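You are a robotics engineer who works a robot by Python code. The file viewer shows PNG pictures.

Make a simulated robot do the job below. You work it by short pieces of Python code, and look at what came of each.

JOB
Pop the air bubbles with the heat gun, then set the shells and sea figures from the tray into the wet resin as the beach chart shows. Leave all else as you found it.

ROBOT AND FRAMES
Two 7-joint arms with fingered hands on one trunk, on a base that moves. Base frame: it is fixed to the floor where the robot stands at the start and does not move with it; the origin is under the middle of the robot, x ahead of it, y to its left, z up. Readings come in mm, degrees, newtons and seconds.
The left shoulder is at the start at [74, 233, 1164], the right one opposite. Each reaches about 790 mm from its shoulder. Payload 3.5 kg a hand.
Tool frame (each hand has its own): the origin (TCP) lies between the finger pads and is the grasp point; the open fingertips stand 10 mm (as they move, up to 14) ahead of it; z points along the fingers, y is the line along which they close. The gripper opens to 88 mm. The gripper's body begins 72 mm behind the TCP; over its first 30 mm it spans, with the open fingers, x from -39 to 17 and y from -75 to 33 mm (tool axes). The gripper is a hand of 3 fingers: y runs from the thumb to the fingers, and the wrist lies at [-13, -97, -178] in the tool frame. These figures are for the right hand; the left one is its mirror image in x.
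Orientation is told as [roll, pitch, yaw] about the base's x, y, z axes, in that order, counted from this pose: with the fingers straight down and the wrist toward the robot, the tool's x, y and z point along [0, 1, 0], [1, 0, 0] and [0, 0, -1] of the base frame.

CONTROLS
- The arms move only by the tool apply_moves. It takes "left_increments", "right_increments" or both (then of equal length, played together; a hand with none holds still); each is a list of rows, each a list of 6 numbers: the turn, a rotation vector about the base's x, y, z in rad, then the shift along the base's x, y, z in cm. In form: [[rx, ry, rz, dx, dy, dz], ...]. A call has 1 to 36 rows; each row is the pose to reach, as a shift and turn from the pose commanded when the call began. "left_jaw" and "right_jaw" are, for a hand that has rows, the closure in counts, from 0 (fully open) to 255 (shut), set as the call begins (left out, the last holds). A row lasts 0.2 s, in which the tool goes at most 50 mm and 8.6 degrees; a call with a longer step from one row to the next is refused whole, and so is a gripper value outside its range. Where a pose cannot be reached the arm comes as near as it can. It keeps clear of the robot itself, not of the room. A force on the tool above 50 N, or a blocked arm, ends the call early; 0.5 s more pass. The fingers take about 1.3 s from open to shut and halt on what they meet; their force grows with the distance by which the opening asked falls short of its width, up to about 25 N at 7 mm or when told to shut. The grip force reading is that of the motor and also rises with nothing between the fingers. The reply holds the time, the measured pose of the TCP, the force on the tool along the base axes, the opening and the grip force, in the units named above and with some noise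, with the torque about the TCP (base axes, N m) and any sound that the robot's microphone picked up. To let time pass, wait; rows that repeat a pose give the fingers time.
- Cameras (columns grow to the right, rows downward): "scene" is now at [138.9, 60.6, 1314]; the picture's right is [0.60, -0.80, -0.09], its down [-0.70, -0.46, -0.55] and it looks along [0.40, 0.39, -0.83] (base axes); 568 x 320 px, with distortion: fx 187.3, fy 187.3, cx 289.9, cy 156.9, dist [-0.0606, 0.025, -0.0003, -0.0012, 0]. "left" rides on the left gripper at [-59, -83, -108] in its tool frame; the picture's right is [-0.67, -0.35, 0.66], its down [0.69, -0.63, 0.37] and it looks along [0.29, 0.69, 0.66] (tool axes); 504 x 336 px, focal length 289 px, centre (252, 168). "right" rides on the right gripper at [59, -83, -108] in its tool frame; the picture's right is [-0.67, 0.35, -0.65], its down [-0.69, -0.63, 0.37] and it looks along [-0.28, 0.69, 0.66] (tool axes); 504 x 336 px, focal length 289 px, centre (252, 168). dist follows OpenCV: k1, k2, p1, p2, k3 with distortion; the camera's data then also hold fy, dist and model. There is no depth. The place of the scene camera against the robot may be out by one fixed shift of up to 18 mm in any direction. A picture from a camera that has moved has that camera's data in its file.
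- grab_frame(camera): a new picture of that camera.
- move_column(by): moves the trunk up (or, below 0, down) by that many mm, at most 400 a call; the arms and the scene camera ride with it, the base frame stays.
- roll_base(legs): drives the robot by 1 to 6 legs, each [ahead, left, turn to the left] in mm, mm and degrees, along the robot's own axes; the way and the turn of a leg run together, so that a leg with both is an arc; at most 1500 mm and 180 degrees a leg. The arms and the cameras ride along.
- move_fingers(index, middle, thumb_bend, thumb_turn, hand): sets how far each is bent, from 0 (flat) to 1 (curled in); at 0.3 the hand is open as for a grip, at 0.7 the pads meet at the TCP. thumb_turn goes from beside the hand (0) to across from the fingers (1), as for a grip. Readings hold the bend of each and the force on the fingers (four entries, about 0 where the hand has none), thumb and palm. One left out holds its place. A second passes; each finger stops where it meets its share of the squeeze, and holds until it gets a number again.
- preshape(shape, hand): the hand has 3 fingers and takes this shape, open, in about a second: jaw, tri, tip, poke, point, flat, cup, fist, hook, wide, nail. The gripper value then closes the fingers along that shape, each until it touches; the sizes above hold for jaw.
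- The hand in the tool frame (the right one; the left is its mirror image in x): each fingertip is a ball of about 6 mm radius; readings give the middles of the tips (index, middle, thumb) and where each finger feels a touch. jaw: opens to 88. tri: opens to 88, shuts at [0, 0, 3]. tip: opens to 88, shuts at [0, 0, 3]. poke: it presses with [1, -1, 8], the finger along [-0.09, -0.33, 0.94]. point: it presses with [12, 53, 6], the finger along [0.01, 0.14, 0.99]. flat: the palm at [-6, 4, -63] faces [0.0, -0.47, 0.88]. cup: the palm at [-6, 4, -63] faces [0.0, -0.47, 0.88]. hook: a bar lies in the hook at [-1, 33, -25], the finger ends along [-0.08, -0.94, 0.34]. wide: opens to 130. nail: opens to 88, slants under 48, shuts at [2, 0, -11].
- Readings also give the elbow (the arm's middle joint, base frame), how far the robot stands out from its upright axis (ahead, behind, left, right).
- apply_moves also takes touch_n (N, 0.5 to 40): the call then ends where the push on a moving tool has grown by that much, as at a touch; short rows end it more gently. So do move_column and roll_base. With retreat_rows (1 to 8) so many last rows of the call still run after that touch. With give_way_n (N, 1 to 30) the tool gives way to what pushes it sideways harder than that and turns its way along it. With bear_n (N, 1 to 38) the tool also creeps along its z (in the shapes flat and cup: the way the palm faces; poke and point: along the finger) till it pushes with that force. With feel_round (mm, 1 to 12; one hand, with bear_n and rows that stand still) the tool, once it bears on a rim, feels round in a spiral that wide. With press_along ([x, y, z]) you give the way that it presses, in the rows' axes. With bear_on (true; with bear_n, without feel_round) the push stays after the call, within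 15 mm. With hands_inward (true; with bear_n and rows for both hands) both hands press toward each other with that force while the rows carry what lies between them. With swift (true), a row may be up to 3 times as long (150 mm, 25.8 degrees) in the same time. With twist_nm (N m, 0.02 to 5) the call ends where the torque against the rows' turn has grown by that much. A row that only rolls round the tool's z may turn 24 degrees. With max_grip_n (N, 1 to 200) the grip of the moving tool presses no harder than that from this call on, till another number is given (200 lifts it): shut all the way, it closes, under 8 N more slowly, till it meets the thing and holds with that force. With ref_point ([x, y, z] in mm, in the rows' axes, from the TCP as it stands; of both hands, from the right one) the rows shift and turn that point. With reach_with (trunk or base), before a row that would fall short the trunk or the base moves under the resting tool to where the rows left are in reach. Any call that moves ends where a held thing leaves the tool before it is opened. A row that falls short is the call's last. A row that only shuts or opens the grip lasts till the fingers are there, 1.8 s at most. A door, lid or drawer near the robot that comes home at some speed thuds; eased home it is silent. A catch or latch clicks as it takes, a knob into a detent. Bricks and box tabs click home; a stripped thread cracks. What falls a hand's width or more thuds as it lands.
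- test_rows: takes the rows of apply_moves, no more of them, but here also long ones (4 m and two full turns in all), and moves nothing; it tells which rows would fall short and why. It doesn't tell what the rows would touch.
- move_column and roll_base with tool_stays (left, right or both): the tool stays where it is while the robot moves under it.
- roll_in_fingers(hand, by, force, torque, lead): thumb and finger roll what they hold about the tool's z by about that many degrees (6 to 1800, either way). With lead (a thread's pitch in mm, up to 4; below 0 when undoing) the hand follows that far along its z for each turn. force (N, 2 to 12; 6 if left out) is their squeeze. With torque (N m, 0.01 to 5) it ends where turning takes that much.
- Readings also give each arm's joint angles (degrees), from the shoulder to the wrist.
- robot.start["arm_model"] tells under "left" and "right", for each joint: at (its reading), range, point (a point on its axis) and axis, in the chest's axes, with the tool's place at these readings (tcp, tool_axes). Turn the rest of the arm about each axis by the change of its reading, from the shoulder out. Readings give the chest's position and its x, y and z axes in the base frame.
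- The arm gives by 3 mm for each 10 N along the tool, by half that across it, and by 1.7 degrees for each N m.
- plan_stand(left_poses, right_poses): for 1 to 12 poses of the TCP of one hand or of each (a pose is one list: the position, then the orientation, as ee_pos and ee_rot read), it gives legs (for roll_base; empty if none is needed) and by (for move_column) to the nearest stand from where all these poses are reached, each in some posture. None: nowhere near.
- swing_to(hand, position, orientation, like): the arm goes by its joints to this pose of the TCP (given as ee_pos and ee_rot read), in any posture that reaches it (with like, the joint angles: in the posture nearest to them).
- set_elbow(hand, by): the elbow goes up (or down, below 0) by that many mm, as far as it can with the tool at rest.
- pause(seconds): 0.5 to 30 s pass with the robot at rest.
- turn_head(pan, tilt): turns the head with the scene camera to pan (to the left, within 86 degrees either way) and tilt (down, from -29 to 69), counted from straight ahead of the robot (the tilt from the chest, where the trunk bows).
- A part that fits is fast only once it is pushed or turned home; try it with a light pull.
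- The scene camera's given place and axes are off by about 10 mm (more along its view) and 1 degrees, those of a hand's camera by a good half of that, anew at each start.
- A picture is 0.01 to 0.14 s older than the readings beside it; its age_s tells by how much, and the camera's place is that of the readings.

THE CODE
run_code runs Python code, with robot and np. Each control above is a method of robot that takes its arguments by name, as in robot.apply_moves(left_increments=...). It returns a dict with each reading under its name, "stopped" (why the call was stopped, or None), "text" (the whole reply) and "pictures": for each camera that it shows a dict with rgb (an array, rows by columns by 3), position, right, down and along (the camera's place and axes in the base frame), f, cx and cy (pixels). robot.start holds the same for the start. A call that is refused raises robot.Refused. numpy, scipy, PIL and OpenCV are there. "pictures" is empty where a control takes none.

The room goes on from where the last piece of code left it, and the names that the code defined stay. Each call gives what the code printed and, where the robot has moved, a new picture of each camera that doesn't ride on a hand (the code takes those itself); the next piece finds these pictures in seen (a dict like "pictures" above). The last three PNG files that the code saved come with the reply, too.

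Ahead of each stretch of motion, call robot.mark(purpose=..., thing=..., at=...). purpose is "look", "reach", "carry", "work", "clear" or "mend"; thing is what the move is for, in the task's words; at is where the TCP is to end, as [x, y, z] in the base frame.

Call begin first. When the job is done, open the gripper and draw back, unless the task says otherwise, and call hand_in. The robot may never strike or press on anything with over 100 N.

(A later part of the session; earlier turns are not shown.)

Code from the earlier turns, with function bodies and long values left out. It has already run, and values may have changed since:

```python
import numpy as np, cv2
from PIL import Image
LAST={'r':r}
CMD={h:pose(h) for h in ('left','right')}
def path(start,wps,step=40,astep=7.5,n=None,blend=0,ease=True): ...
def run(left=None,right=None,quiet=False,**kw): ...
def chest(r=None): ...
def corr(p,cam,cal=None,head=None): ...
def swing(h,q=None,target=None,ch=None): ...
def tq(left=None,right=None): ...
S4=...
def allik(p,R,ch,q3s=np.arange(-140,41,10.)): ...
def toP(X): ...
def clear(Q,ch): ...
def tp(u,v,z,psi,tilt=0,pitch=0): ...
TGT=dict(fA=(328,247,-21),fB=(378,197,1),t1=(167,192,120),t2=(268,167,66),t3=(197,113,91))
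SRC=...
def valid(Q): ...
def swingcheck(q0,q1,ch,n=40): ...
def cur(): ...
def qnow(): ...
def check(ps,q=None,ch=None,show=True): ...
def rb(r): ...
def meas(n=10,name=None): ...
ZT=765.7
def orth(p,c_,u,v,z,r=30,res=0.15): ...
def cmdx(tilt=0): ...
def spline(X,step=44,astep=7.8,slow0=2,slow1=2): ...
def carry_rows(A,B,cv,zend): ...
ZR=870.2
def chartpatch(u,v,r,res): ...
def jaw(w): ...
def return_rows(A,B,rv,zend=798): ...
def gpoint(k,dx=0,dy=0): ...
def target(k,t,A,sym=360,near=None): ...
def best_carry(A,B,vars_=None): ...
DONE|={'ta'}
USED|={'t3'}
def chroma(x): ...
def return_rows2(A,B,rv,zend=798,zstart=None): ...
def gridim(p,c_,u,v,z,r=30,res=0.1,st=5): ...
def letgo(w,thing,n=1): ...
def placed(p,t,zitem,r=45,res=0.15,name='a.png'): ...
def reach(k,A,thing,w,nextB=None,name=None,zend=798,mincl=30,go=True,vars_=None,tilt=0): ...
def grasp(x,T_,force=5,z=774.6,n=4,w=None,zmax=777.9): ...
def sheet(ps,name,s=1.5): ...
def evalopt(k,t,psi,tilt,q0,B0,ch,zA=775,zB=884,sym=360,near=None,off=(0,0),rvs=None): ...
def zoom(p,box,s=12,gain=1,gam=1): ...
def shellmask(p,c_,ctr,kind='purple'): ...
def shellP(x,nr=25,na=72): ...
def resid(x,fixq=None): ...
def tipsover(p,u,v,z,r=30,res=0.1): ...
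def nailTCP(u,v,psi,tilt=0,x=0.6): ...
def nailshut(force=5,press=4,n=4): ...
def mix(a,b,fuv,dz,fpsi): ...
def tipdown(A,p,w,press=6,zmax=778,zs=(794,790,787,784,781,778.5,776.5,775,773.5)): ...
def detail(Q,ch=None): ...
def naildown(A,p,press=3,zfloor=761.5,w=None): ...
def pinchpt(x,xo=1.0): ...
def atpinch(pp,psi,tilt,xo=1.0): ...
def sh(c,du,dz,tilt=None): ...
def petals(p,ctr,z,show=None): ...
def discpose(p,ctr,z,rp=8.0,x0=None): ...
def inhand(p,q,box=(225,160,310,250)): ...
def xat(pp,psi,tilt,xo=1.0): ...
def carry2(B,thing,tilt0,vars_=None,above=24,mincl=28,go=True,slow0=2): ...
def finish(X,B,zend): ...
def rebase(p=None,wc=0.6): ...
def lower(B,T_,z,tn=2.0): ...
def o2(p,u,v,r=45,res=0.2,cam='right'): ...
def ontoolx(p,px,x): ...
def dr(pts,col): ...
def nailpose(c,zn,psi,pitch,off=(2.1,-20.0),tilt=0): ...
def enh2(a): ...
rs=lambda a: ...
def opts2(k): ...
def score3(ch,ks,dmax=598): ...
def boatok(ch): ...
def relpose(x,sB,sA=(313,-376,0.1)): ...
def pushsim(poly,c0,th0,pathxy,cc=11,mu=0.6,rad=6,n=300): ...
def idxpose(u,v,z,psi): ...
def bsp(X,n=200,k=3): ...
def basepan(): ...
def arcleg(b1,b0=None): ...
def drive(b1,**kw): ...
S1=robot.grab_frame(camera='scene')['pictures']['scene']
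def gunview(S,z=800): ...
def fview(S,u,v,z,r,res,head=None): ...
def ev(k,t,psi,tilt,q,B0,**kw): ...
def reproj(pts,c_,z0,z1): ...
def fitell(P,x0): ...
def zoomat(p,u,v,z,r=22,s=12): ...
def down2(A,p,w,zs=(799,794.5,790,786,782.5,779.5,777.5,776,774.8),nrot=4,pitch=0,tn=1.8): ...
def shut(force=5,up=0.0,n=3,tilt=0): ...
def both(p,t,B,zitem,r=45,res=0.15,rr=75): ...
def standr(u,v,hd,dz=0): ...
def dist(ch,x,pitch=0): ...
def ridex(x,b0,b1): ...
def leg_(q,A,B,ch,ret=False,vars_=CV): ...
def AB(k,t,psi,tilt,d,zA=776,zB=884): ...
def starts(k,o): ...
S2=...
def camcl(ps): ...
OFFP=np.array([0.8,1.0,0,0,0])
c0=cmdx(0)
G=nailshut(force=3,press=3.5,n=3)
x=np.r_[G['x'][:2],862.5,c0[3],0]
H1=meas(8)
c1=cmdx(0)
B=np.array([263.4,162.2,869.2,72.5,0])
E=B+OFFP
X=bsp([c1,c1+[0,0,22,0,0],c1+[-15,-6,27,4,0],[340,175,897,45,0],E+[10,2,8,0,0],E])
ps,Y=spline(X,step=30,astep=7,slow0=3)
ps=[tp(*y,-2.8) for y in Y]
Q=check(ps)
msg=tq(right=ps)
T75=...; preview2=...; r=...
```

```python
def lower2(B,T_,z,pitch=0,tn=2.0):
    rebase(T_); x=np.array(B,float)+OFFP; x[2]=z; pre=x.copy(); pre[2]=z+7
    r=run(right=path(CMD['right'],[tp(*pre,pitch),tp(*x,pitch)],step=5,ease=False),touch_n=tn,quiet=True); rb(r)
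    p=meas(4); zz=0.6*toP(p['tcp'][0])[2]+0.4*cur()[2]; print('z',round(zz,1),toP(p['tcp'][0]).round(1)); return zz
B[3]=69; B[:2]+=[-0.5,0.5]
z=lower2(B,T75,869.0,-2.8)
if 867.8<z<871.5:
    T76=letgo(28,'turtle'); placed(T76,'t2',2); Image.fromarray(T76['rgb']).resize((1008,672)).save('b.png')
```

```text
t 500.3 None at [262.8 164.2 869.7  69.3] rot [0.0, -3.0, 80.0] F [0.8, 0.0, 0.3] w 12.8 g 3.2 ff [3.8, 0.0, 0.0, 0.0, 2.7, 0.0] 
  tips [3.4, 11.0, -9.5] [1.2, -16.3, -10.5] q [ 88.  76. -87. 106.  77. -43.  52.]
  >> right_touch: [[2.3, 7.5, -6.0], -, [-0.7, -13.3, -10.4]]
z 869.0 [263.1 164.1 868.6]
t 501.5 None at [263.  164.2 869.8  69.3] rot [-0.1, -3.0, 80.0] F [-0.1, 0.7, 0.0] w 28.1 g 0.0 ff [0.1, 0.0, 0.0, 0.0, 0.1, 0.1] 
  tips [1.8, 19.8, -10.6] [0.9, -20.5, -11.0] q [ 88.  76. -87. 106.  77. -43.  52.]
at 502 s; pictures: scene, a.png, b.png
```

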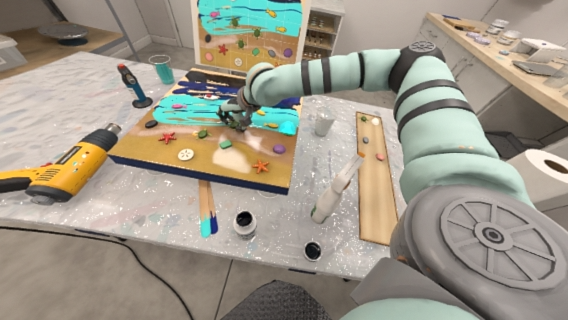

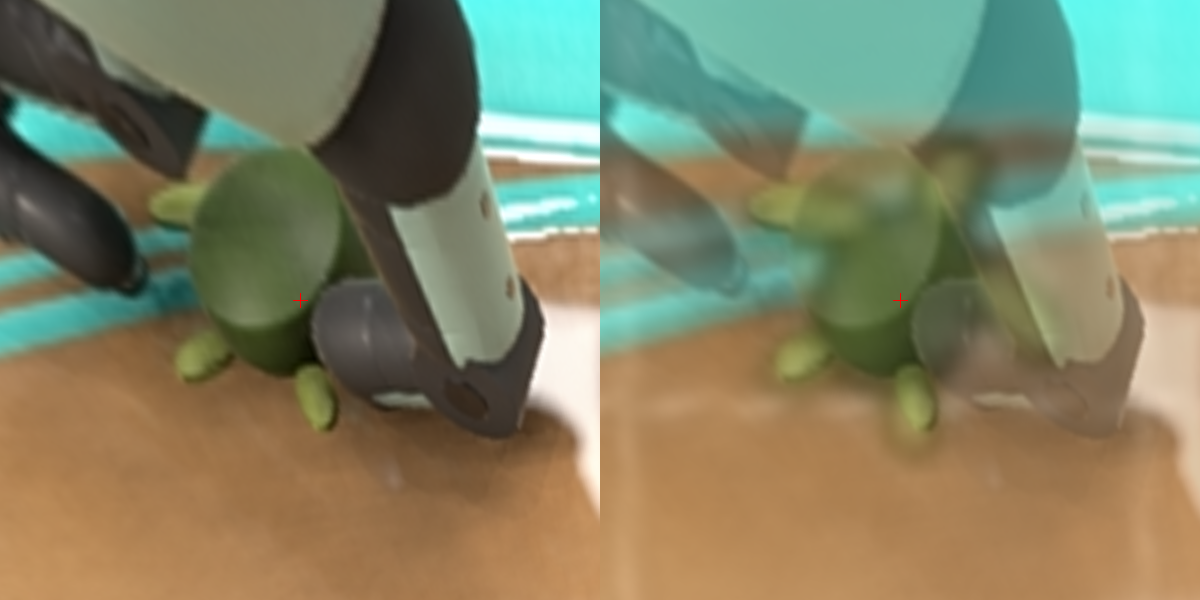

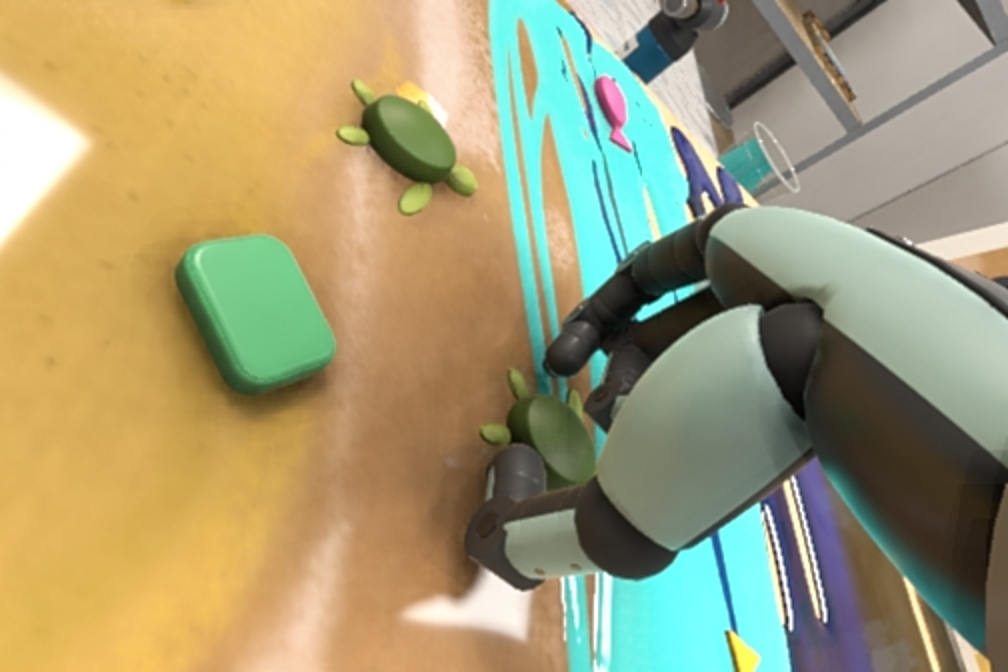

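```python
DONE.add('tb'); USED.add('t2')
rebase(T76); B0=cmdx(0); B0[3]=69; Hx=np.array([440,240,1020,52,0.])
X=bsp([B0,B0+[0,0,55,0,0],0.5*(B0+Hx)+[0,0,50,0,0],Hx]); ps,Y=spline(X); Q=check(ps); q1=Q[-1]; msg=tq(right=ps); print(msg)
sC=np.array([584,-406.5,52.]); bB=basepan(); chB=chest(); chC=standr(*sC)
print([clear(q1,standr(*(bB+(sC-bB)*f)))[0].round() for f in (0,.5,1)],ridex(Hx,bB,sC).round())
p_,R_=tp(735.3,329.3,870,89,0); Qa=allik(p_,R_,chC); Qa=Qa[valid(Qa)&(Qa[:,5]>0)]
for q in Qa[1:7]: print(q.round().astype(int).tolist(),swingcheck(q1,q,chC)[0])
if msg.startswith('every') and clear(Q,chest()).min()>30:
    robot.mark(purpose='reach',thing='grey pebble',at=tp(735.3,329.3,762,89)[0].round().tolist())
    r=run(right=ps,right_jaw=jaw(35),quiet=True); rb(r)
    r=drive(sC); T77=meas(8,'T77'); Image.fromarray(T77['rgb']).resize((1008,672)).save('b.png')
    S4=robot.grab_frame(camera='scene')['pictures']['scene']; Image.fromarray(np.hstack([fview(S2,-150,-40,800,220,0.8,56.2),fview(S4,-150,-40,800,220,0.8)])).save('a.png')
```

```text
n 9 err 0.0 cl {'panel': 55} mar 33 q4 dq 7 end [101. 108. -85. 110. 112. -62.  38.]
every row is in reach
[np.float64(125.0), np.float64(129.0), np.float64(136.0)] [ 441.  227. 1020.   58.    0.]
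[90, 109, -130, 60, -23, 77, 51] {'dev': 169, 'sink': 0, 'cl': 77, 'tcl': 66, 'selfc': 329, 'L': 507}
[80, 110, -120, 61, -24, 77, 52] {'dev': 169, 'sink': 0, 'cl': 77, 'tcl': 66, 'selfc': 329, 'L': 507}
[70, 110, -110, 61, -23, 77, 52] {'dev': 168, 'sink': 0, 'cl': 76, 'tcl': 66, 'selfc': 329, 'L': 505}
[60, 110, -100, 61, -23, 76, 52] {'dev': 167, 'sink': 0, 'cl': 76, 'tcl': 65, 'selfc': 329, 'L': 504}
[50, 110, -90, 61, -23, 76, 52] {'dev': 167, 'sink': 0, 'cl': 76, 'tcl': 65, 'selfc': 329, 'L': 503}
[40, 110, -80, 61, -22, 76, 53] {'dev': 167, 'sink': 0, 'cl': 76, 'tcl': 65, 'selfc': 329, 'L': 503}
t 503.8 None at [ 440.5  240.  1021.2   52.2] rot [0.2, -0.2, 62.9] F [0.6, 0.1, 0.0] w 33.9 g 0.0 ff [0.0, 0.1, 0.0, 0.0, 0.0, 0.0] 
  tips [0.0, 22.5, -10.9] [0.6, -23.7, -11.8] q [ 98. 108. -81. 110. 113. -62.  37.]
leg [-56.5 -48.1   6.5] t 505.4 None base [ 593.3 -410.3   51.6] w 33.9 at [ 441.2  226.  1021.3   58.8]
Traceback (most recent call last):
  File "code342", line 12, in <module>
    S4=robot.grab_frame(camera='scene')['pictures']['scene']; Image.fromarray(np.hstack([fview(S2,-150,-40,800,220,0.8,56.2),fview(S4,-150,-40,800,220,0.8)])).save('a.png')
                                                                                         ~~~~~^^^^^^^^^^^^^^^^^^^^^^^^^^^^^^
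  File "code296", line 1, in fview
    def fview(S,u,v,z,r,res,head=None): return np.clip(orth(dict(S,f32=S['rgb'].astype(np.float32)),corr(S,'scene',head=head),u,v,z,r,res),0,255).astype(np.uint8)
                                                                       ~^^^^^^^
TypeError: list indices must be integers or slices, not str
at 505 s; pictures: scene, b.png
```

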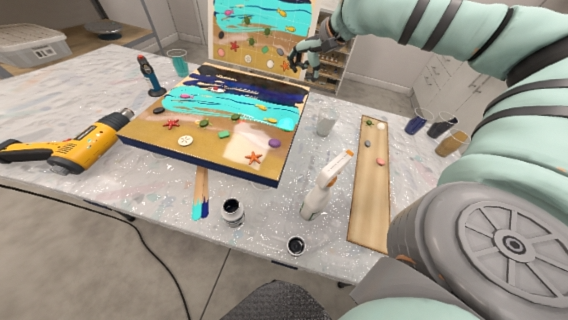

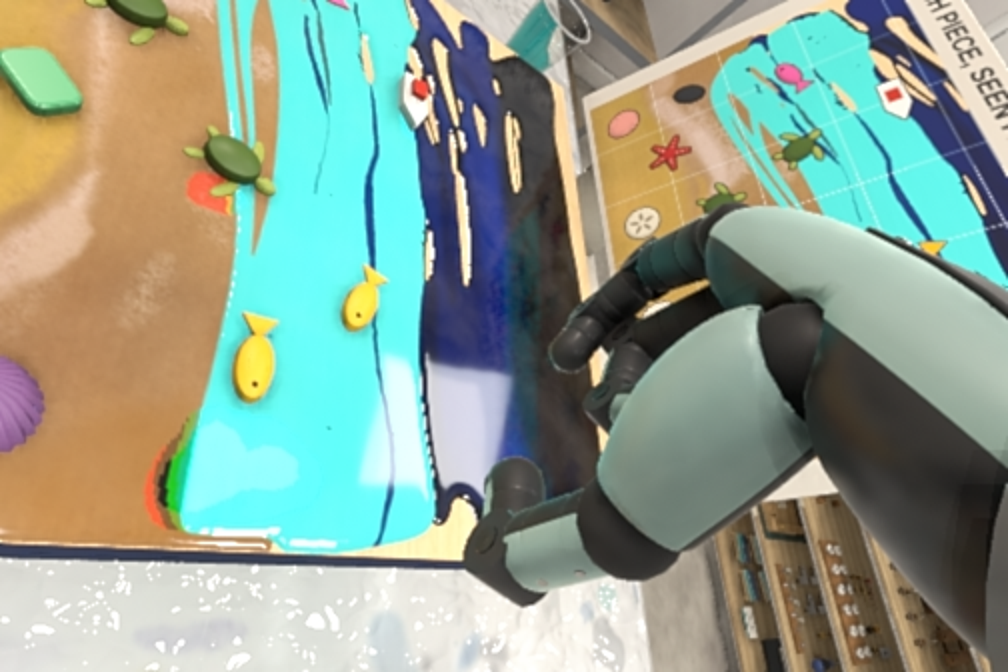

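```python
Image.fromarray(np.hstack([fview(S1,-150,-40,800,220,0.8,32.9),fview(S4,-150,-40,800,220,0.8)])).save('a.png')
ch=chest(); chC=ch; q1=qnow()
print('tc',dist(ch,(744,461,762,84,-30)),dist(ch,(744,461,762,-96,24)),'wh',dist(ch,(796.5,464,762,2,0)),'sc',dist(ch,(42.7,35.9,868,122.5,-7)),'t1',dist(ch,(169,189,869,120,0)))
for zh in (815,830,850):
    p_,R_=tp(735.3,329.3,zh,89,0); Qa=allik(p_,R_,ch); Qa=Qa[valid(Qa)&(Qa[:,5]>0)]
    for q in Qa[2:5]:
        sc,T_=swingcheck(q1,q,ch); print(zh,q.round().astype(int).tolist(),sc)
print(T_[::4].round())
```

```text
tc 603 595 wh 588 sc 598 t1 599
815 [69, 102, -120, 57, -9, 74, 43] {'dev': 163, 'sink': 0, 'cl': 34, 'tcl': 43, 'selfc': 329, 'L': 518}
815 [61, 103, -110, 57, -12, 73, 45] {'dev': 165, 'sink': 0, 'cl': 35, 'tcl': 42, 'selfc': 329, 'L': 521}
815 [53, 103, -100, 57, -14, 73, 47] {'dev': 166, 'sink': 0, 'cl': 36, 'tcl': 42, 'selfc': 329, 'L': 524}
830 [72, 104, -120, 58, -13, 74, 46] {'dev': 164, 'sink': 0, 'cl': 44, 'tcl': 46, 'selfc': 329, 'L': 514}
830 [63, 105, -110, 58, -15, 74, 47] {'dev': 165, 'sink': 0, 'cl': 46, 'tcl': 46, 'selfc': 329, 'L': 516}
830 [55, 105, -100, 58, -16, 74, 48] {'dev': 166, 'sink': 0, 'cl': 46, 'tcl': 46, 'selfc': 329, 'L': 518}
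850 [76, 107, -120, 59, -18, 75, 49] {'dev': 167, 'sink': 0, 'cl': 60, 'tcl': 55, 'selfc': 329, 'L': 510}
850 [67, 107, -110, 60, -19, 75, 50] {'dev': 167, 'sink': 0, 'cl': 61, 'tcl': 55, 'selfc': 329, 'L': 511}
850 [58, 107, -100, 60, -20, 75, 50] {'dev': 167, 'sink': 0, 'cl': 61, 'tcl': 55, 'selfc': 329, 'L': 511}
[[ 444.  225. 1024.]
 [ 445.  287. 1016.]
 [ 457.  342. 1011.]
 [ 474.  384. 1006.]
 [ 495.  412.  997.]
 [ 518.  425.  982.]
 [ 545.  425.  959.]
 [ 580.  412.  928.]
 [ 627.  389.  894.]
 [ 685.  357.  865.]]
at 505 s; pictures: a.png
```

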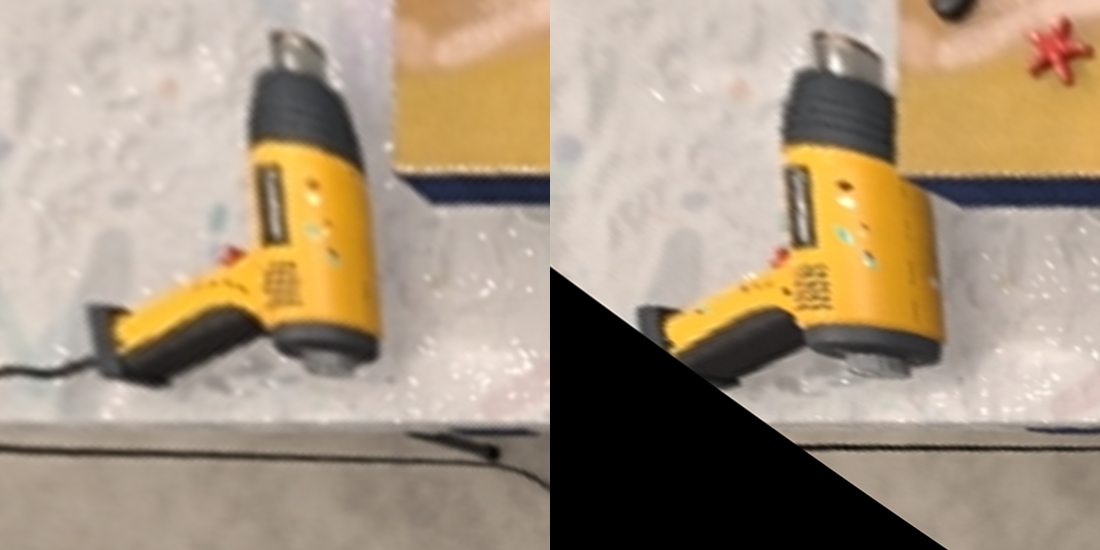

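```python
g=nailTCP(735.3,329.3,89,0,1.3); A=np.r_[g,762,89,0]; tgt=tp(g[0],g[1],880,89,0); Qa=allik(*tgt,ch,np.array([-108.])); Qa=Qa[valid(Qa)&(Qa[:,5]>0)]; print(Qa.round(),swingcheck(q1,Qa[0],ch)[0])
r=swing('right',q=Qa[0],target=tgt); rb(r)
if not r['stopped'] and qnow()[5]>0:
    E=A.copy(); E[2]=786; ps=path(CMD['right'],[tp(*E)],step=30); Q=check(ps); msg=tq(right=ps); print(msg)
    r=run(right=ps,quiet=True); rb(r); T78=meas(10,'T78'); print(toP(T78['tcp'][0]).round(1))
    Image.fromarray(tipsover(T78,736,330,ZT+7,r=35,res=0.09)).save('a.png'); Image.fromarray(T78['rgb']).resize((1008,672)).save('b.png')
```

```text
[[  71.  110. -108.   60.  -26.   78.   53.]] {'dev': 172, 'sink': 0, 'cl': 85, 'tcl': 73, 'selfc': 329, 'L': 508}
t 508.4 stopped None
right [997.3, -520.8, 879.4] [-0.3, 0.1, 99.7] F [0.6, -0.9, 0.0] T [0.02, -0.02, -0.02] w 33.4 g 0.1 ff [0.0, 0.1, 0.0, 0.0, 0.1, 0.1] 
   q [60.7, 110.8, -98.4, 61.0, -25.1, 77.7, 53.1] elb [764.2, -658.0, 1175.1]
t 508.4 None at [734.1 331.2 879.4  89. ] rot [-0.3, 0.1, 99.7] F [0.6, -0.9, 0.0] w 33.4 g 0.1 ff [0.0, 0.1, 0.0, 0.0, 0.1, 0.1] 
  tips [0.0, 22.5, -10.9] [0.6, -23.7, -11.8] q [ 61. 111. -98.  61. -25.  78.  53.]
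n 5 err 0.0 cl {} mar 38 q2 dq 4 end [  52.   98. -103.   54.   -9.   73.   43.]
every row is in reach
t 509.9 None at [733.7 332.1 787.1  89. ] rot [-0.2, 0.0, 99.7] F [-0.6, -0.1, 0.8] w 33.4 g 0.0 ff [0.0, 0.0, 0.0, 0.1, 0.1, 0.0] 
  tips [0.0, 22.5, -10.9] [0.6, -23.7, -11.8] q [  54.   98. -107.   53.   -8.   73.   42.]
[734.3 330.8 785. ]
[array([711.8, 331.1,  30.2]), array([758. , 329.8,  31.1])]
at 510 s; pictures: scene, a.png, b.png
```

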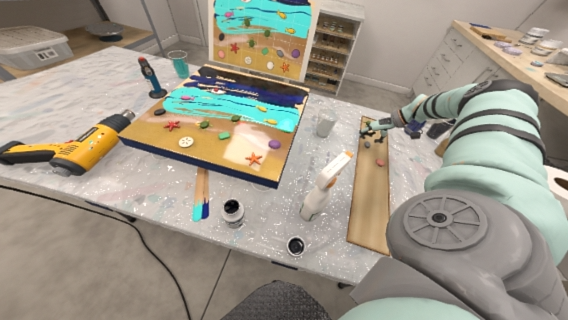

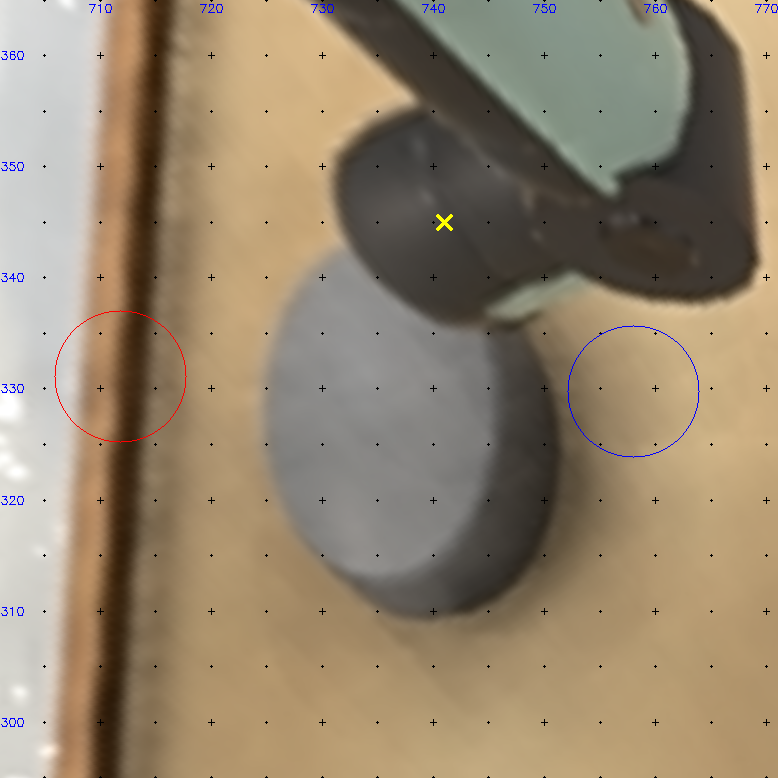

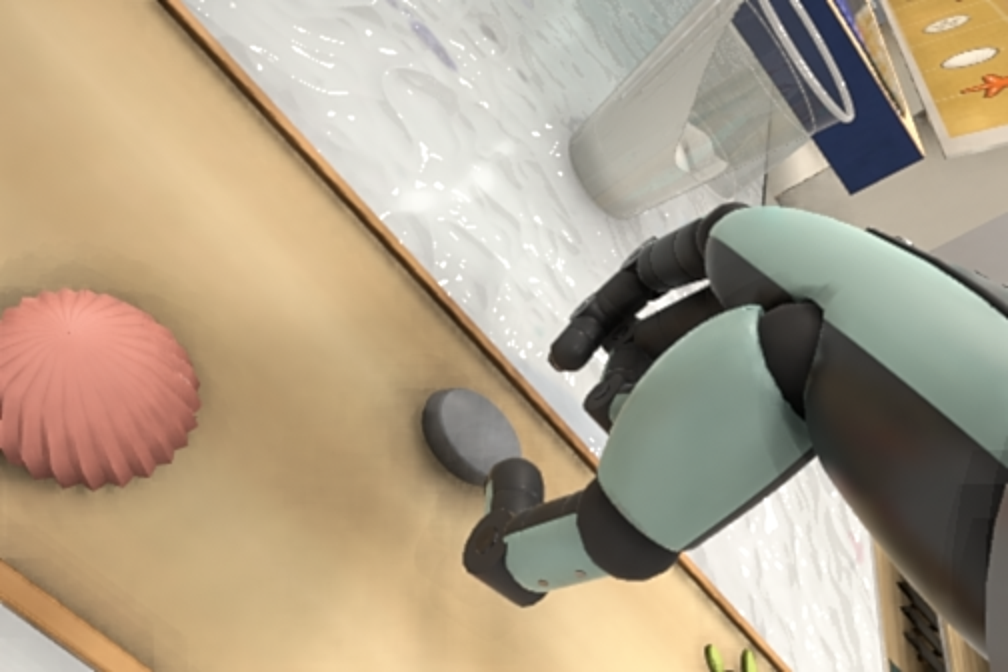

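```python
SRC['grey']=(736,328.2,89)
A=np.array([737.0,329.0,762,89,0.])
r=down2(A,T78,30,zs=(781,776,771.5,768,765.3,763.3,761.8,760.5,759.3),pitch=-2.3,tn=1.8)
if cur()[2]<764.5:
    G=nailshut(force=3.5,press=3,n=4); G['x']=np.r_[0.5*(toP(G['tcp'][0])+cur()[:3]),89,0]; print(G['x'])
else: G=meas(6)
Image.fromarray(tipsover(G,736,329,ZT+8,r=30)).save('a.png'); Image.fromarray(G['rgb'][120:300,160:360]).resize((800,720),Image.BICUBIC).save('b.png')
```

```text
n 9 err 0.0 cl {} mar 40 q3 dq 4 end [  48.   93. -107.   47.   -1.   76.   36.]
resync right
t 512.4 stopped in row 9 (right hand): the force on the tool changed by as much as was asked; the commanded pose now lies on the row's line, as far along as the tool got at [737.1 327.4 761.6  89.1] rot [-0.1, -2.0, 99.8] F [0.4, 0.9, 0.9] w 29.6 g 0.0 ff [0.0, 0.1, 0.0, 0.0, 0.7, 0.0] 
  tips [1.1, 20.7, -11.3] [0.4, -21.2, -11.8] q [  48.   94. -106.   49.   -2.   76.   36.]
  >> right_touch: [-, -, [0.5, -21.5, -4.8]]
t 514.5 None at [737.1 328.4 761.4  89.1] rot [0.1, -2.5, 99.8] F [0.3, -1.3, 3.2] w 19.1 g 3.6 ff [3.5, 0.0, 0.0, 0.0, 4.7, 0.1] 
  tips [1.9, 14.6, -10.5] [2.4, -17.1, -12.2] q [  48.   94. -106.   48.   -2.   76.   36.]
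  >> right_touch: [[1.7, 11.3, -9.5], -, [2.1, -12.0, -8.9]]
['right_mean force: [0.72, -0.06, 3.43]', 'right_bend: [0.72, 0.97, 0.5, 1.0]']
[737.1 328.  759.5]
[737.0791084  328.16510108 760.47295572  89.           0.        ]
[array([722.9, 326.3,   4.9]), array([754.6, 325.3,   5.3])]
at 515 s; pictures: scene, a.png, b.png
```

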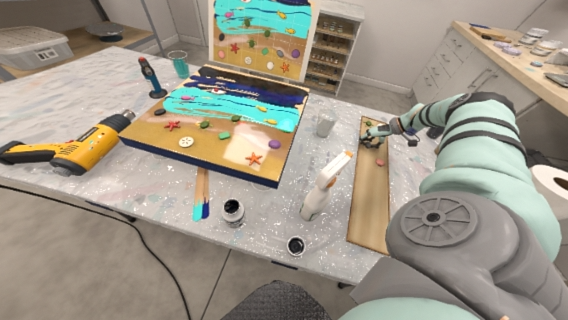

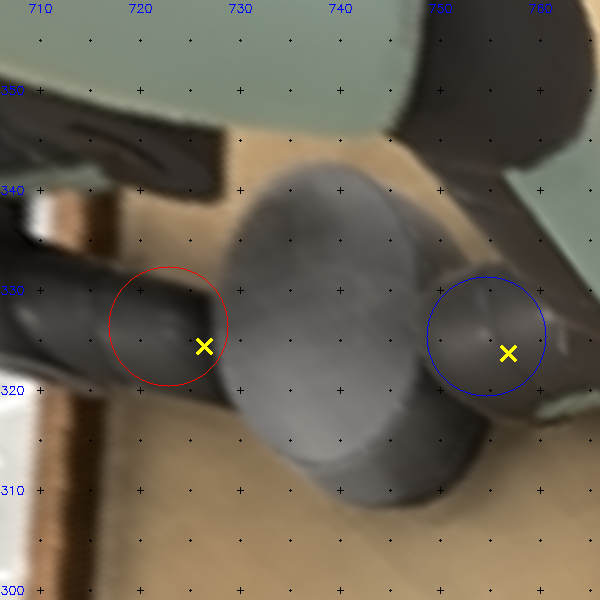

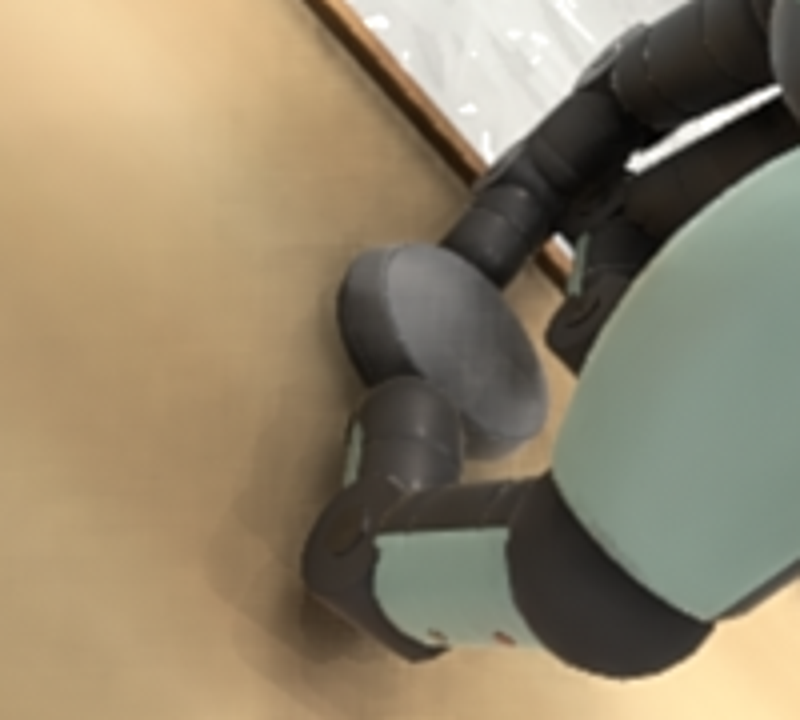

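```python
robot.mark(purpose='carry',thing='grey pebble',at=tp(342.5,98.2,869,150)[0].round().tolist())
print(cmdx(0)); p_,R_=CMD['right']; r=run(right=[(p_+[0,0,4],R_),(p_+[0,0,10],R_)],quiet=True); rb(r)
H1=meas(8); print(toP(H1['tcp'][0]).round(1)); Image.fromarray(inhand(G,H1,(225,160,315,255))).save('a.png')
```

```text
[737.11030032 327.43642919 761.6         89.1          0.        ]
t 515.4 None at [736.5 328.3 770.1  89.1] rot [0.1, -2.5, 99.8] F [-0.8, 0.1, -0.3] w 17.9 g 3.7 ff [2.4, 0.0, 0.1, 0.1, 2.3, 0.0] 
  tips [1.9, 14.6, -10.5] [1.0, -16.8, -11.5] q [  49.   95. -106.   50.   -3.   76.   37.]
  >> right_touch: [[2.0, 10.9, -8.5], -, [0.6, -12.0, -9.4]]
[737.4 328.9 769.6]
at 515 s; pictures: scene, a.png
```

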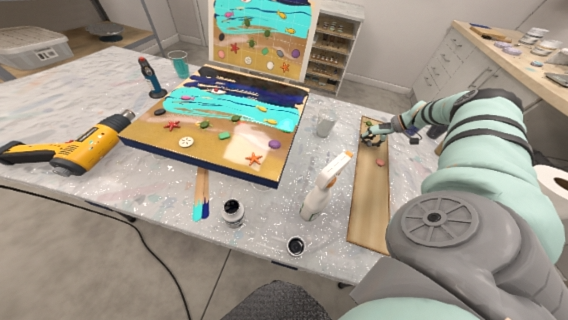

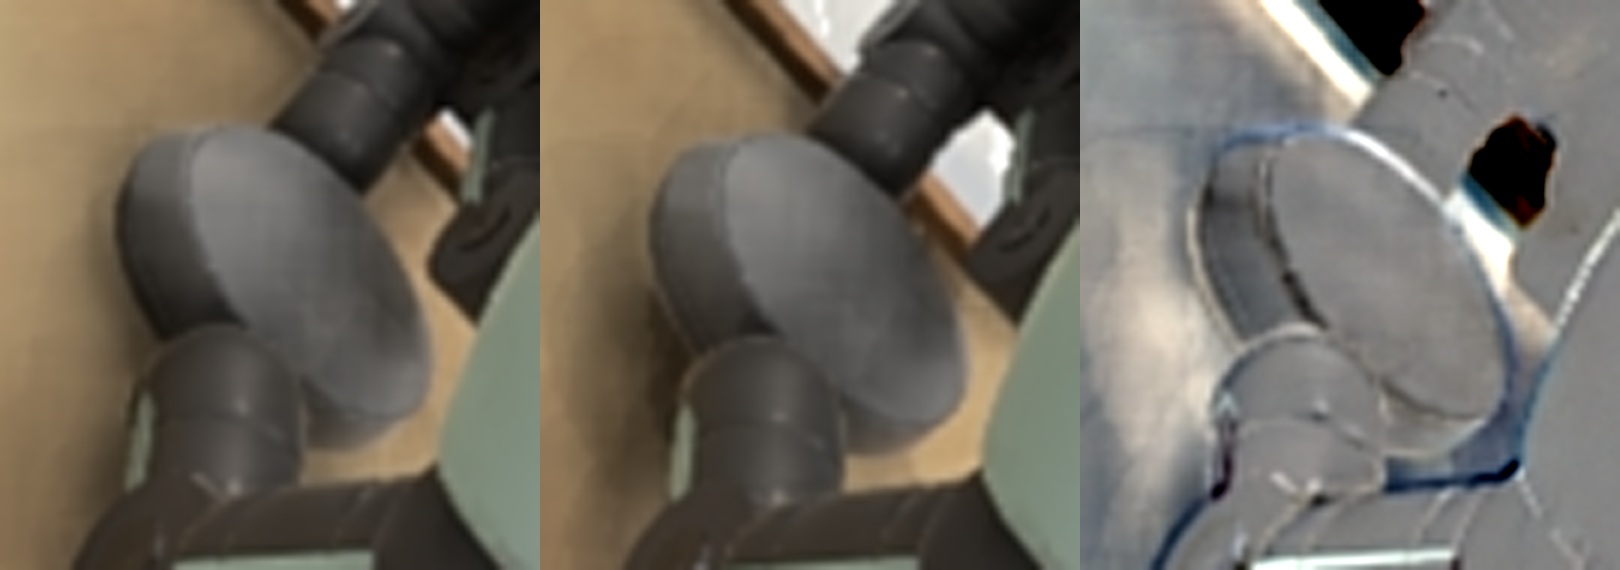

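```python
r=robot.pause(seconds=1.2); LAST['r']=r; rb(r); H2=meas(8); Image.fromarray(inhand(H1,H2,(225,160,315,255))).save('a.png')
g=robot.grab_frame(camera='right'); print([k for k in g if k.startswith('right_')])
```

```text
t 516.6 None at [736.6 328.4 769.8  89.1] rot [0.1, -2.5, 99.8] F [0.3, -0.3, 0.6] w 18.3 g 3.1 ff [2.6, 0.0, 0.0, 0.0, 2.5, 0.0] 
  tips [1.9, 14.6, -10.5] [0.8, -17.2, -11.9] q [  49.   95. -106.   50.   -3.   76.   37.]
  >> right_touch: [[1.0, 10.8, -8.4], -, [1.5, -11.7, -10.4]]
[]
at 517 s; pictures: scene, a.png
```

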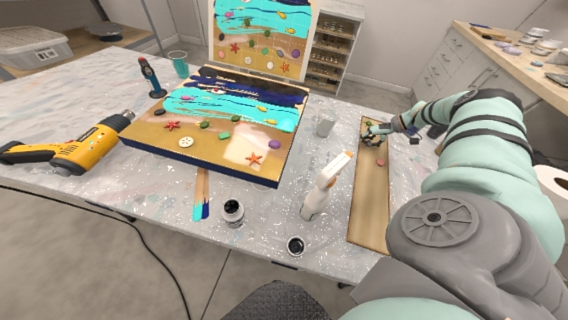

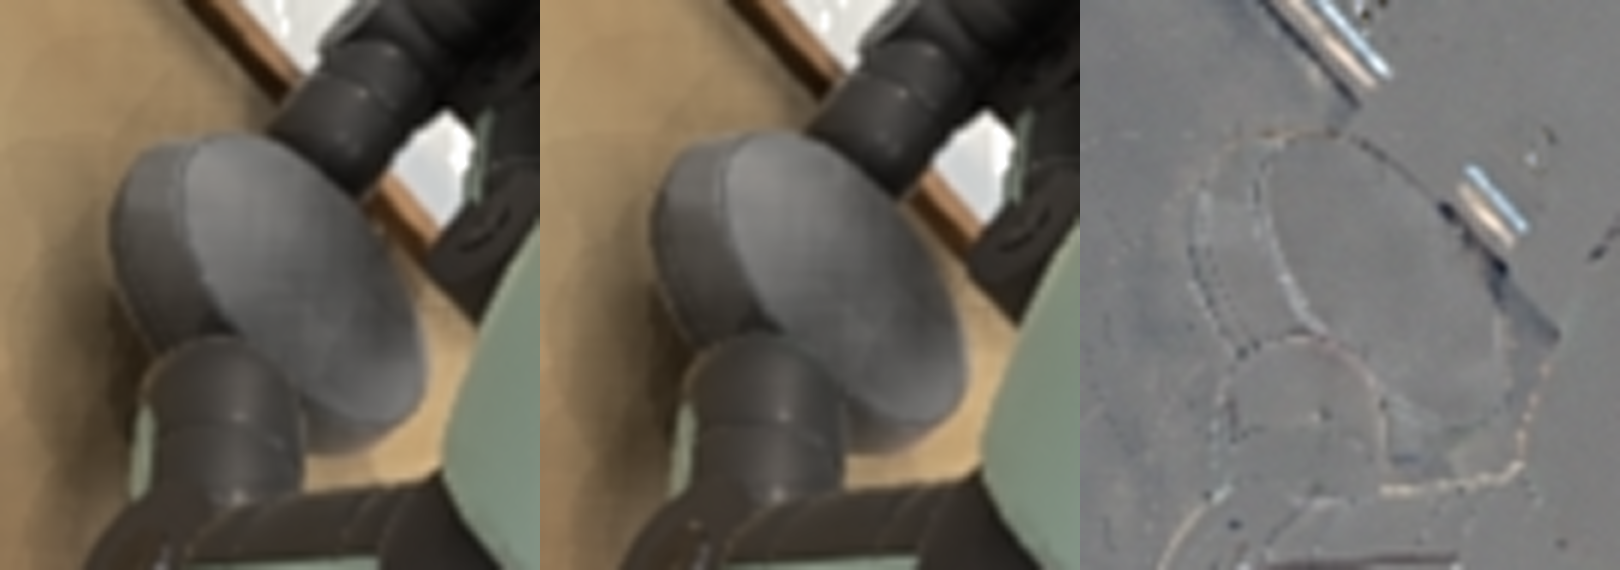

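```python
SRC['grey']=(738,327.8,90); A=cmdx(0); A[3]=89.1; B=target('grey','grey',np.r_[G['x'][:3],89.1,0],180,150); B[2]=868.8; print(B)
def carry3(A,B,pitch=0,above=22,vars_=None,mincl=28,go=True):
    cv=best_carry(A,B,vars_); ps,Y=carry_rows(A,B+OFFP,cv,B[2]+above); ps=[tp(*y,pitch) for y in Y]; Q=check(ps); msg=tq(right=ps); print(msg)
    if go and msg.startswith('every') and clear(Q,chest())[1:].min()>mincl:
        r=run(right=ps,quiet=True); rb(r); p=meas(8); print(toP(p['tcp'][0]).round(1)); return p
    print('NOT RUN',clear(Q,chest()).round())
T79=carry3(A,B,-2.3)
if T79 is not None:
    both(T79,'grey',B,8); preview2(T79,'grey',B,B[2]+4.6+8,-2.3)
```

```text
[341.72336739  97.58503502 868.8        149.1          0.        ]
(210, 975, 0) c 20 cl 45 mar 24
n 17 err 0.0 cl {'panel': 66} mar 24 q2 dq 9 end [ 78.  75. -71.  90. -71.  79.  81.]
every row is in reach
t 520.4 None at [343.6  97.  890.2 149. ] rot [0.0, -2.6, 159.7] F [-0.4, -0.1, -0.1] w 18.3 g 3.4 ff [3.6, 0.0, 0.0, 0.0, 3.6, 0.1] 
  tips [2.0, 14.7, -11.2] [1.9, -16.4, -11.1] q [ 78.  76. -71.  92. -71.  79.  81.]
  >> right_touch: [[1.3, 10.8, -10.7], -, [0.7, -11.6, -9.6]]
[343.9  98.  889.5]
at 520 s; pictures: scene, c.png, a.png
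```

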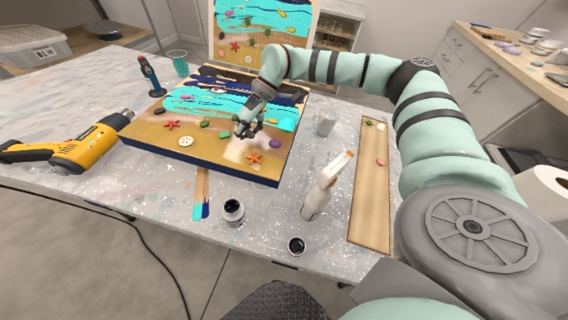

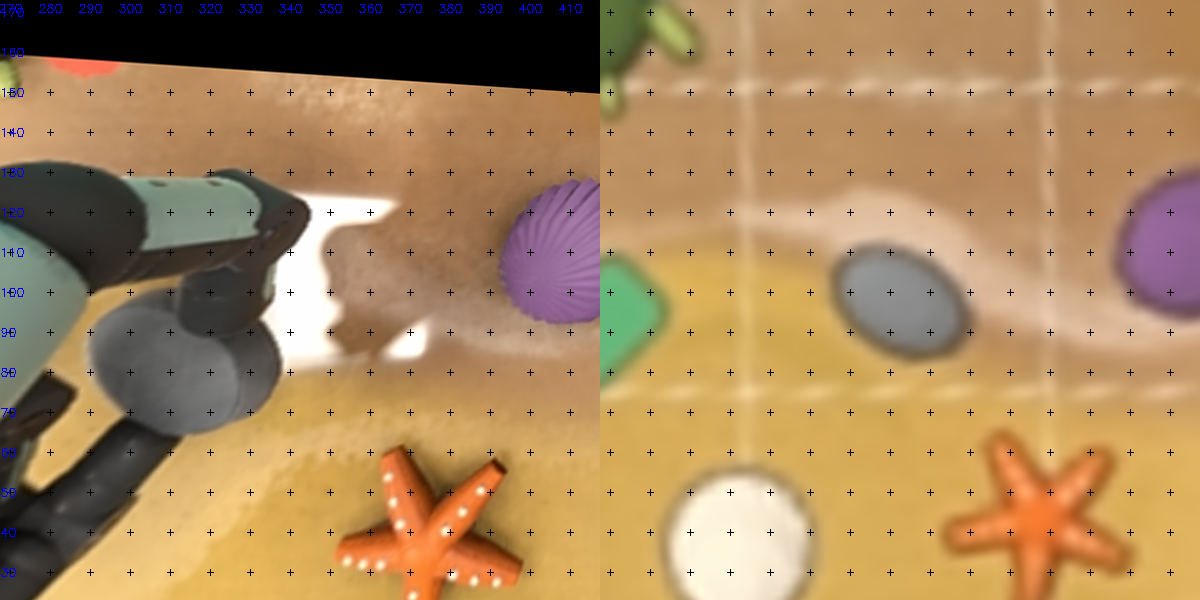

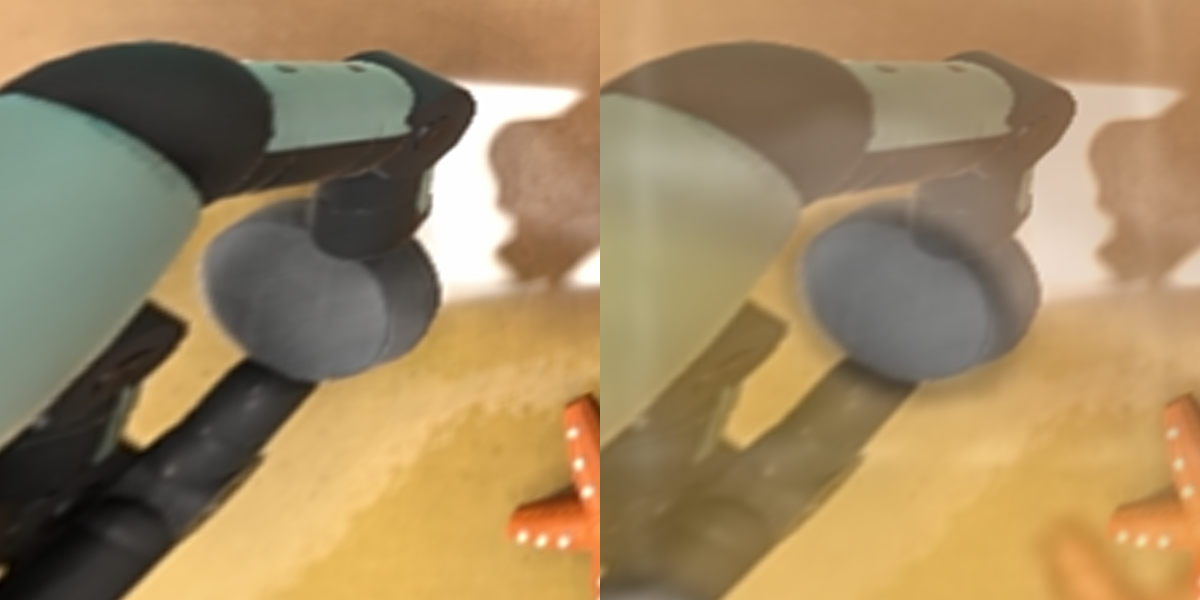

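```python
OFFP=np.array([0.3,0,0,0,0])
z=lower2(B,T79,868.6,-2.3)
if 867.5<z<870.8:
    T80=letgo(31,'grey pebble'); placed(T80,'grey',6); Image.fromarray(T80['rgb']).resize((1008,672)).save('b.png')
```

```text
t 522.3 None at [340.4  99.  869.1 149. ] rot [0.0, -2.6, 159.7] F [-0.6, 0.0, -0.1] w 18.3 g 2.9 ff [3.6, 0.1, 0.0, 0.0, 3.5, 0.0] 
  tips [2.0, 14.7, -11.2] [1.9, -16.4, -11.1] q [ 76.  75. -71.  90. -71.  77.  80.]
  >> right_touch: [[0.8, 11.0, -9.7], -, [1.3, -12.0, -9.2]]
z 868.2 [340.1  98.  867.7]
t 523.6 None at [340.4  98.9 869.1 149. ] rot [0.0, -2.6, 159.7] F [-0.1, 0.0, 0.2] w 29.7 g 0.0 ff [0.1, 0.0, 0.0, 0.1, 0.0, 0.1] 
  tips [2.0, 21.1, -10.2] [1.3, -21.4, -10.7] q [ 76.  75. -71.  90. -71.  77.  80.]
at 524 s; pictures: scene, a.png, b.png
```

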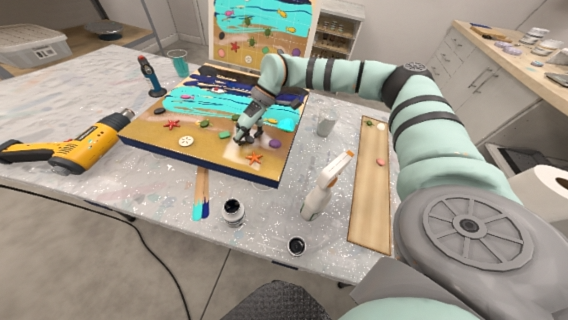

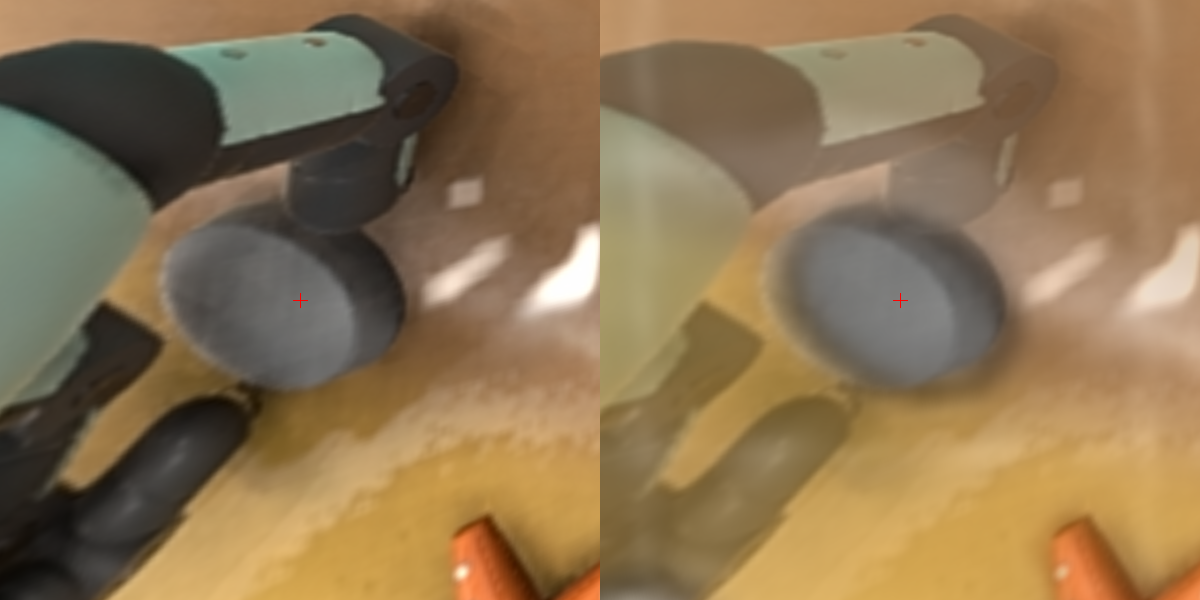

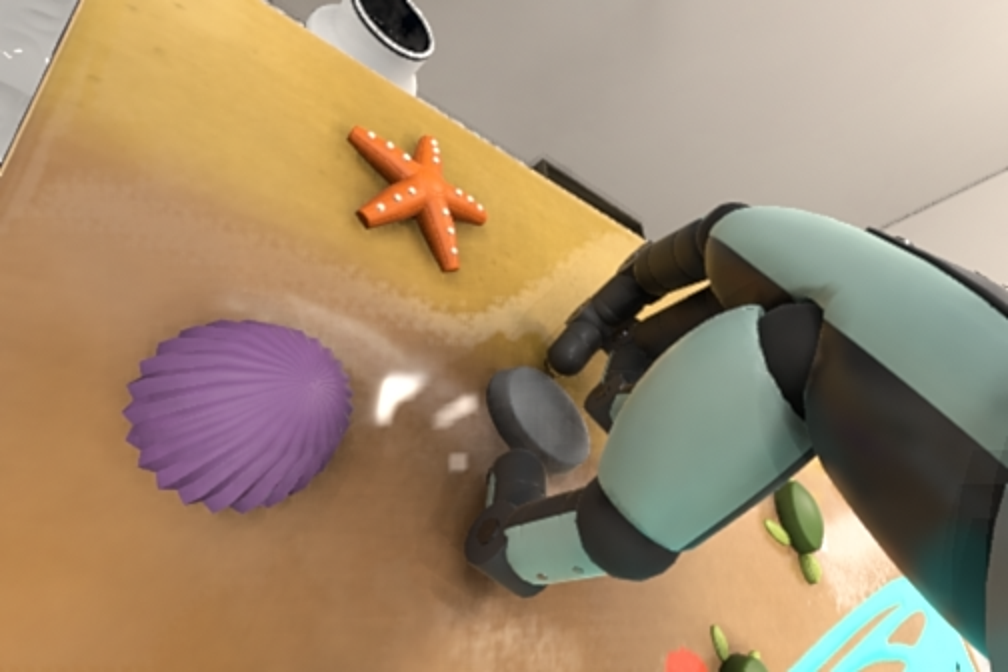

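```python
DONE.add('grey'); USED.add('grey'); ch=chest(); q0=qnow(); B0=cmdx(0)
def tcA(psi,ti,back=3.5,z=772.3): 
    g=gpoint('tc',-back); return xat([g[0],g[1],z],psi,ti,1.3)
for psi,ti in ((84,-30),(84,-34),(78,-30),(74,-30),(74,-25),(70,-25)):
    A=tcA(psi,ti); r2=leg_(q0,A,B0,ch,True); ps,Y=return_rows(A,B0,r2[1],A[2]+24); print(psi,ti,A.round(1),dist(ch,A),r2[:4],r2[4].round(),tq(right=ps+[tp(*A)])[:150])
for x in ((169,189,869,120,0),(169,189,869,120,-6),(42.7,35.9,868,122.5,-7)):
    ps=path(CMD['right'],[tp(*(B0+[0,0,40,0,0])),tp(*(np.array(x)+[0,0,40,0,0])),tp(*x)]); print(x,dist(ch,x),tq(right=ps)[:200])
```

```text
84 -30 [744.8 468.7 763.3  84.  -30. ] 611 (17, (210, 975, 0), 79, 14) [  49.   80. -117.   24.   29.   62.   22.] right hand would fall short: row 19, 20 (row 19: the arm is stretched; short by 7.0 mm and 0.0 degrees; the last pose is in reach with the trunk moved
84 -34 [744.9 469.3 763.7  84.  -34. ] 603 (20, (250, 1030, -1), 73, 8) [  45.   78. -108.   18.   26.   61.   21.] right hand would fall short: row 21 (row 21: the arm is stretched; short by 5.0 mm and 0.0 degrees; the last pose is in reach with the trunk moved by 
78 -30 [745.5 468.6 763.3  78.  -30. ] 601 (17, (210, 975, 0), 75, 13) [  50.   79. -121.   23.   34.   57.   28.] every row is in reach
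74 -30 [746.  468.5 763.3  74.  -30. ] 594 (17, (210, 1000, -1), 80, 22) [  50.   83. -111.   32.   28.   48.   32.] every row is in reach
74 -25 [745.8 467.7 762.7  74.  -25. ] 605 (31, (250, 1030, 1), 63, 3) [  49.   75. -126.   13.   32.   63.   39.] right hand would fall short: row 22 (row 22: the arm is stretched; short by 16.0 mm and 0.0 degrees; the last pose is in reach with the trunk moved by
70 -25 [746.2 467.6 762.7  70.  -25. ] 599 (17, (210, 1000, -1), 80, 15) [  49.   81. -108.   25.   18.   51.   44.] every row is in reach
(169, 189, 869, 120, 0) 598 every row is in reach
(169, 189, 869, 120, -6) 580 every row is in reach
(42.7, 35.9, 868, 122.5, -7) 596 every row is in reach
at 524 s; pictures: scene
```

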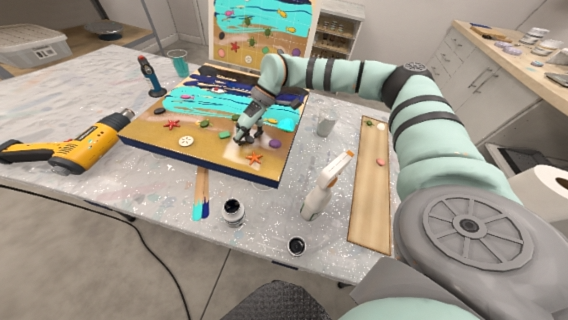

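```python
A=tcA(74,-30,5,773.3); print(A)
ps,Y=return_rows(A,B0,(210,1000,-1),A[2]+24); Q=check(ps); msg=tq(right=ps); print(msg,camcl(ps).min())
if msg.startswith('every') and clear(Q,chest())[2:].min()>30:
    robot.mark(purpose='reach',thing='turtle',at=tp(*A)[0].round().tolist())
    r=run(right=ps,quiet=True); rb(r); T81=meas(10,'T81'); print(toP(T81['tcp'][0]).round(1))
    Image.fromarray(tipsover(T81,745,465,ZT+5,r=35,res=0.09)).save('a.png'); Image.fromarray(T81['rgb']).resize((1008,672)).save('b.png')
```

```text
[745.83124851 466.99267618 764.25051548  74.         -30.        ]
n 20 err 0.0 cl {'bottle': 68, 'panel': 55} mar 24 q2 dq 14 end [  54.   89. -109.   39.   24.   45.   34.]
every row is in reach 126
t 528.9 None at [744.  468.1 787.   74.2] rot [-29.6, -0.4, 84.9] F [1.1, -1.0, -0.7] w 30.2 g 0.1 ff [0.1, 0.0, 0.0, 0.0, 0.0, 0.0] 
  tips [2.0, 21.1, -10.2] [1.3, -21.4, -10.7] q [  50.   88. -104.   38.   20.   45.   35.]
[745.4 468.2 786.6]
[array([723.3, 467.4,  28.9]), array([764.3, 456.1,  29.4])]
at 529 s; pictures: scene, a.png, b.png
```

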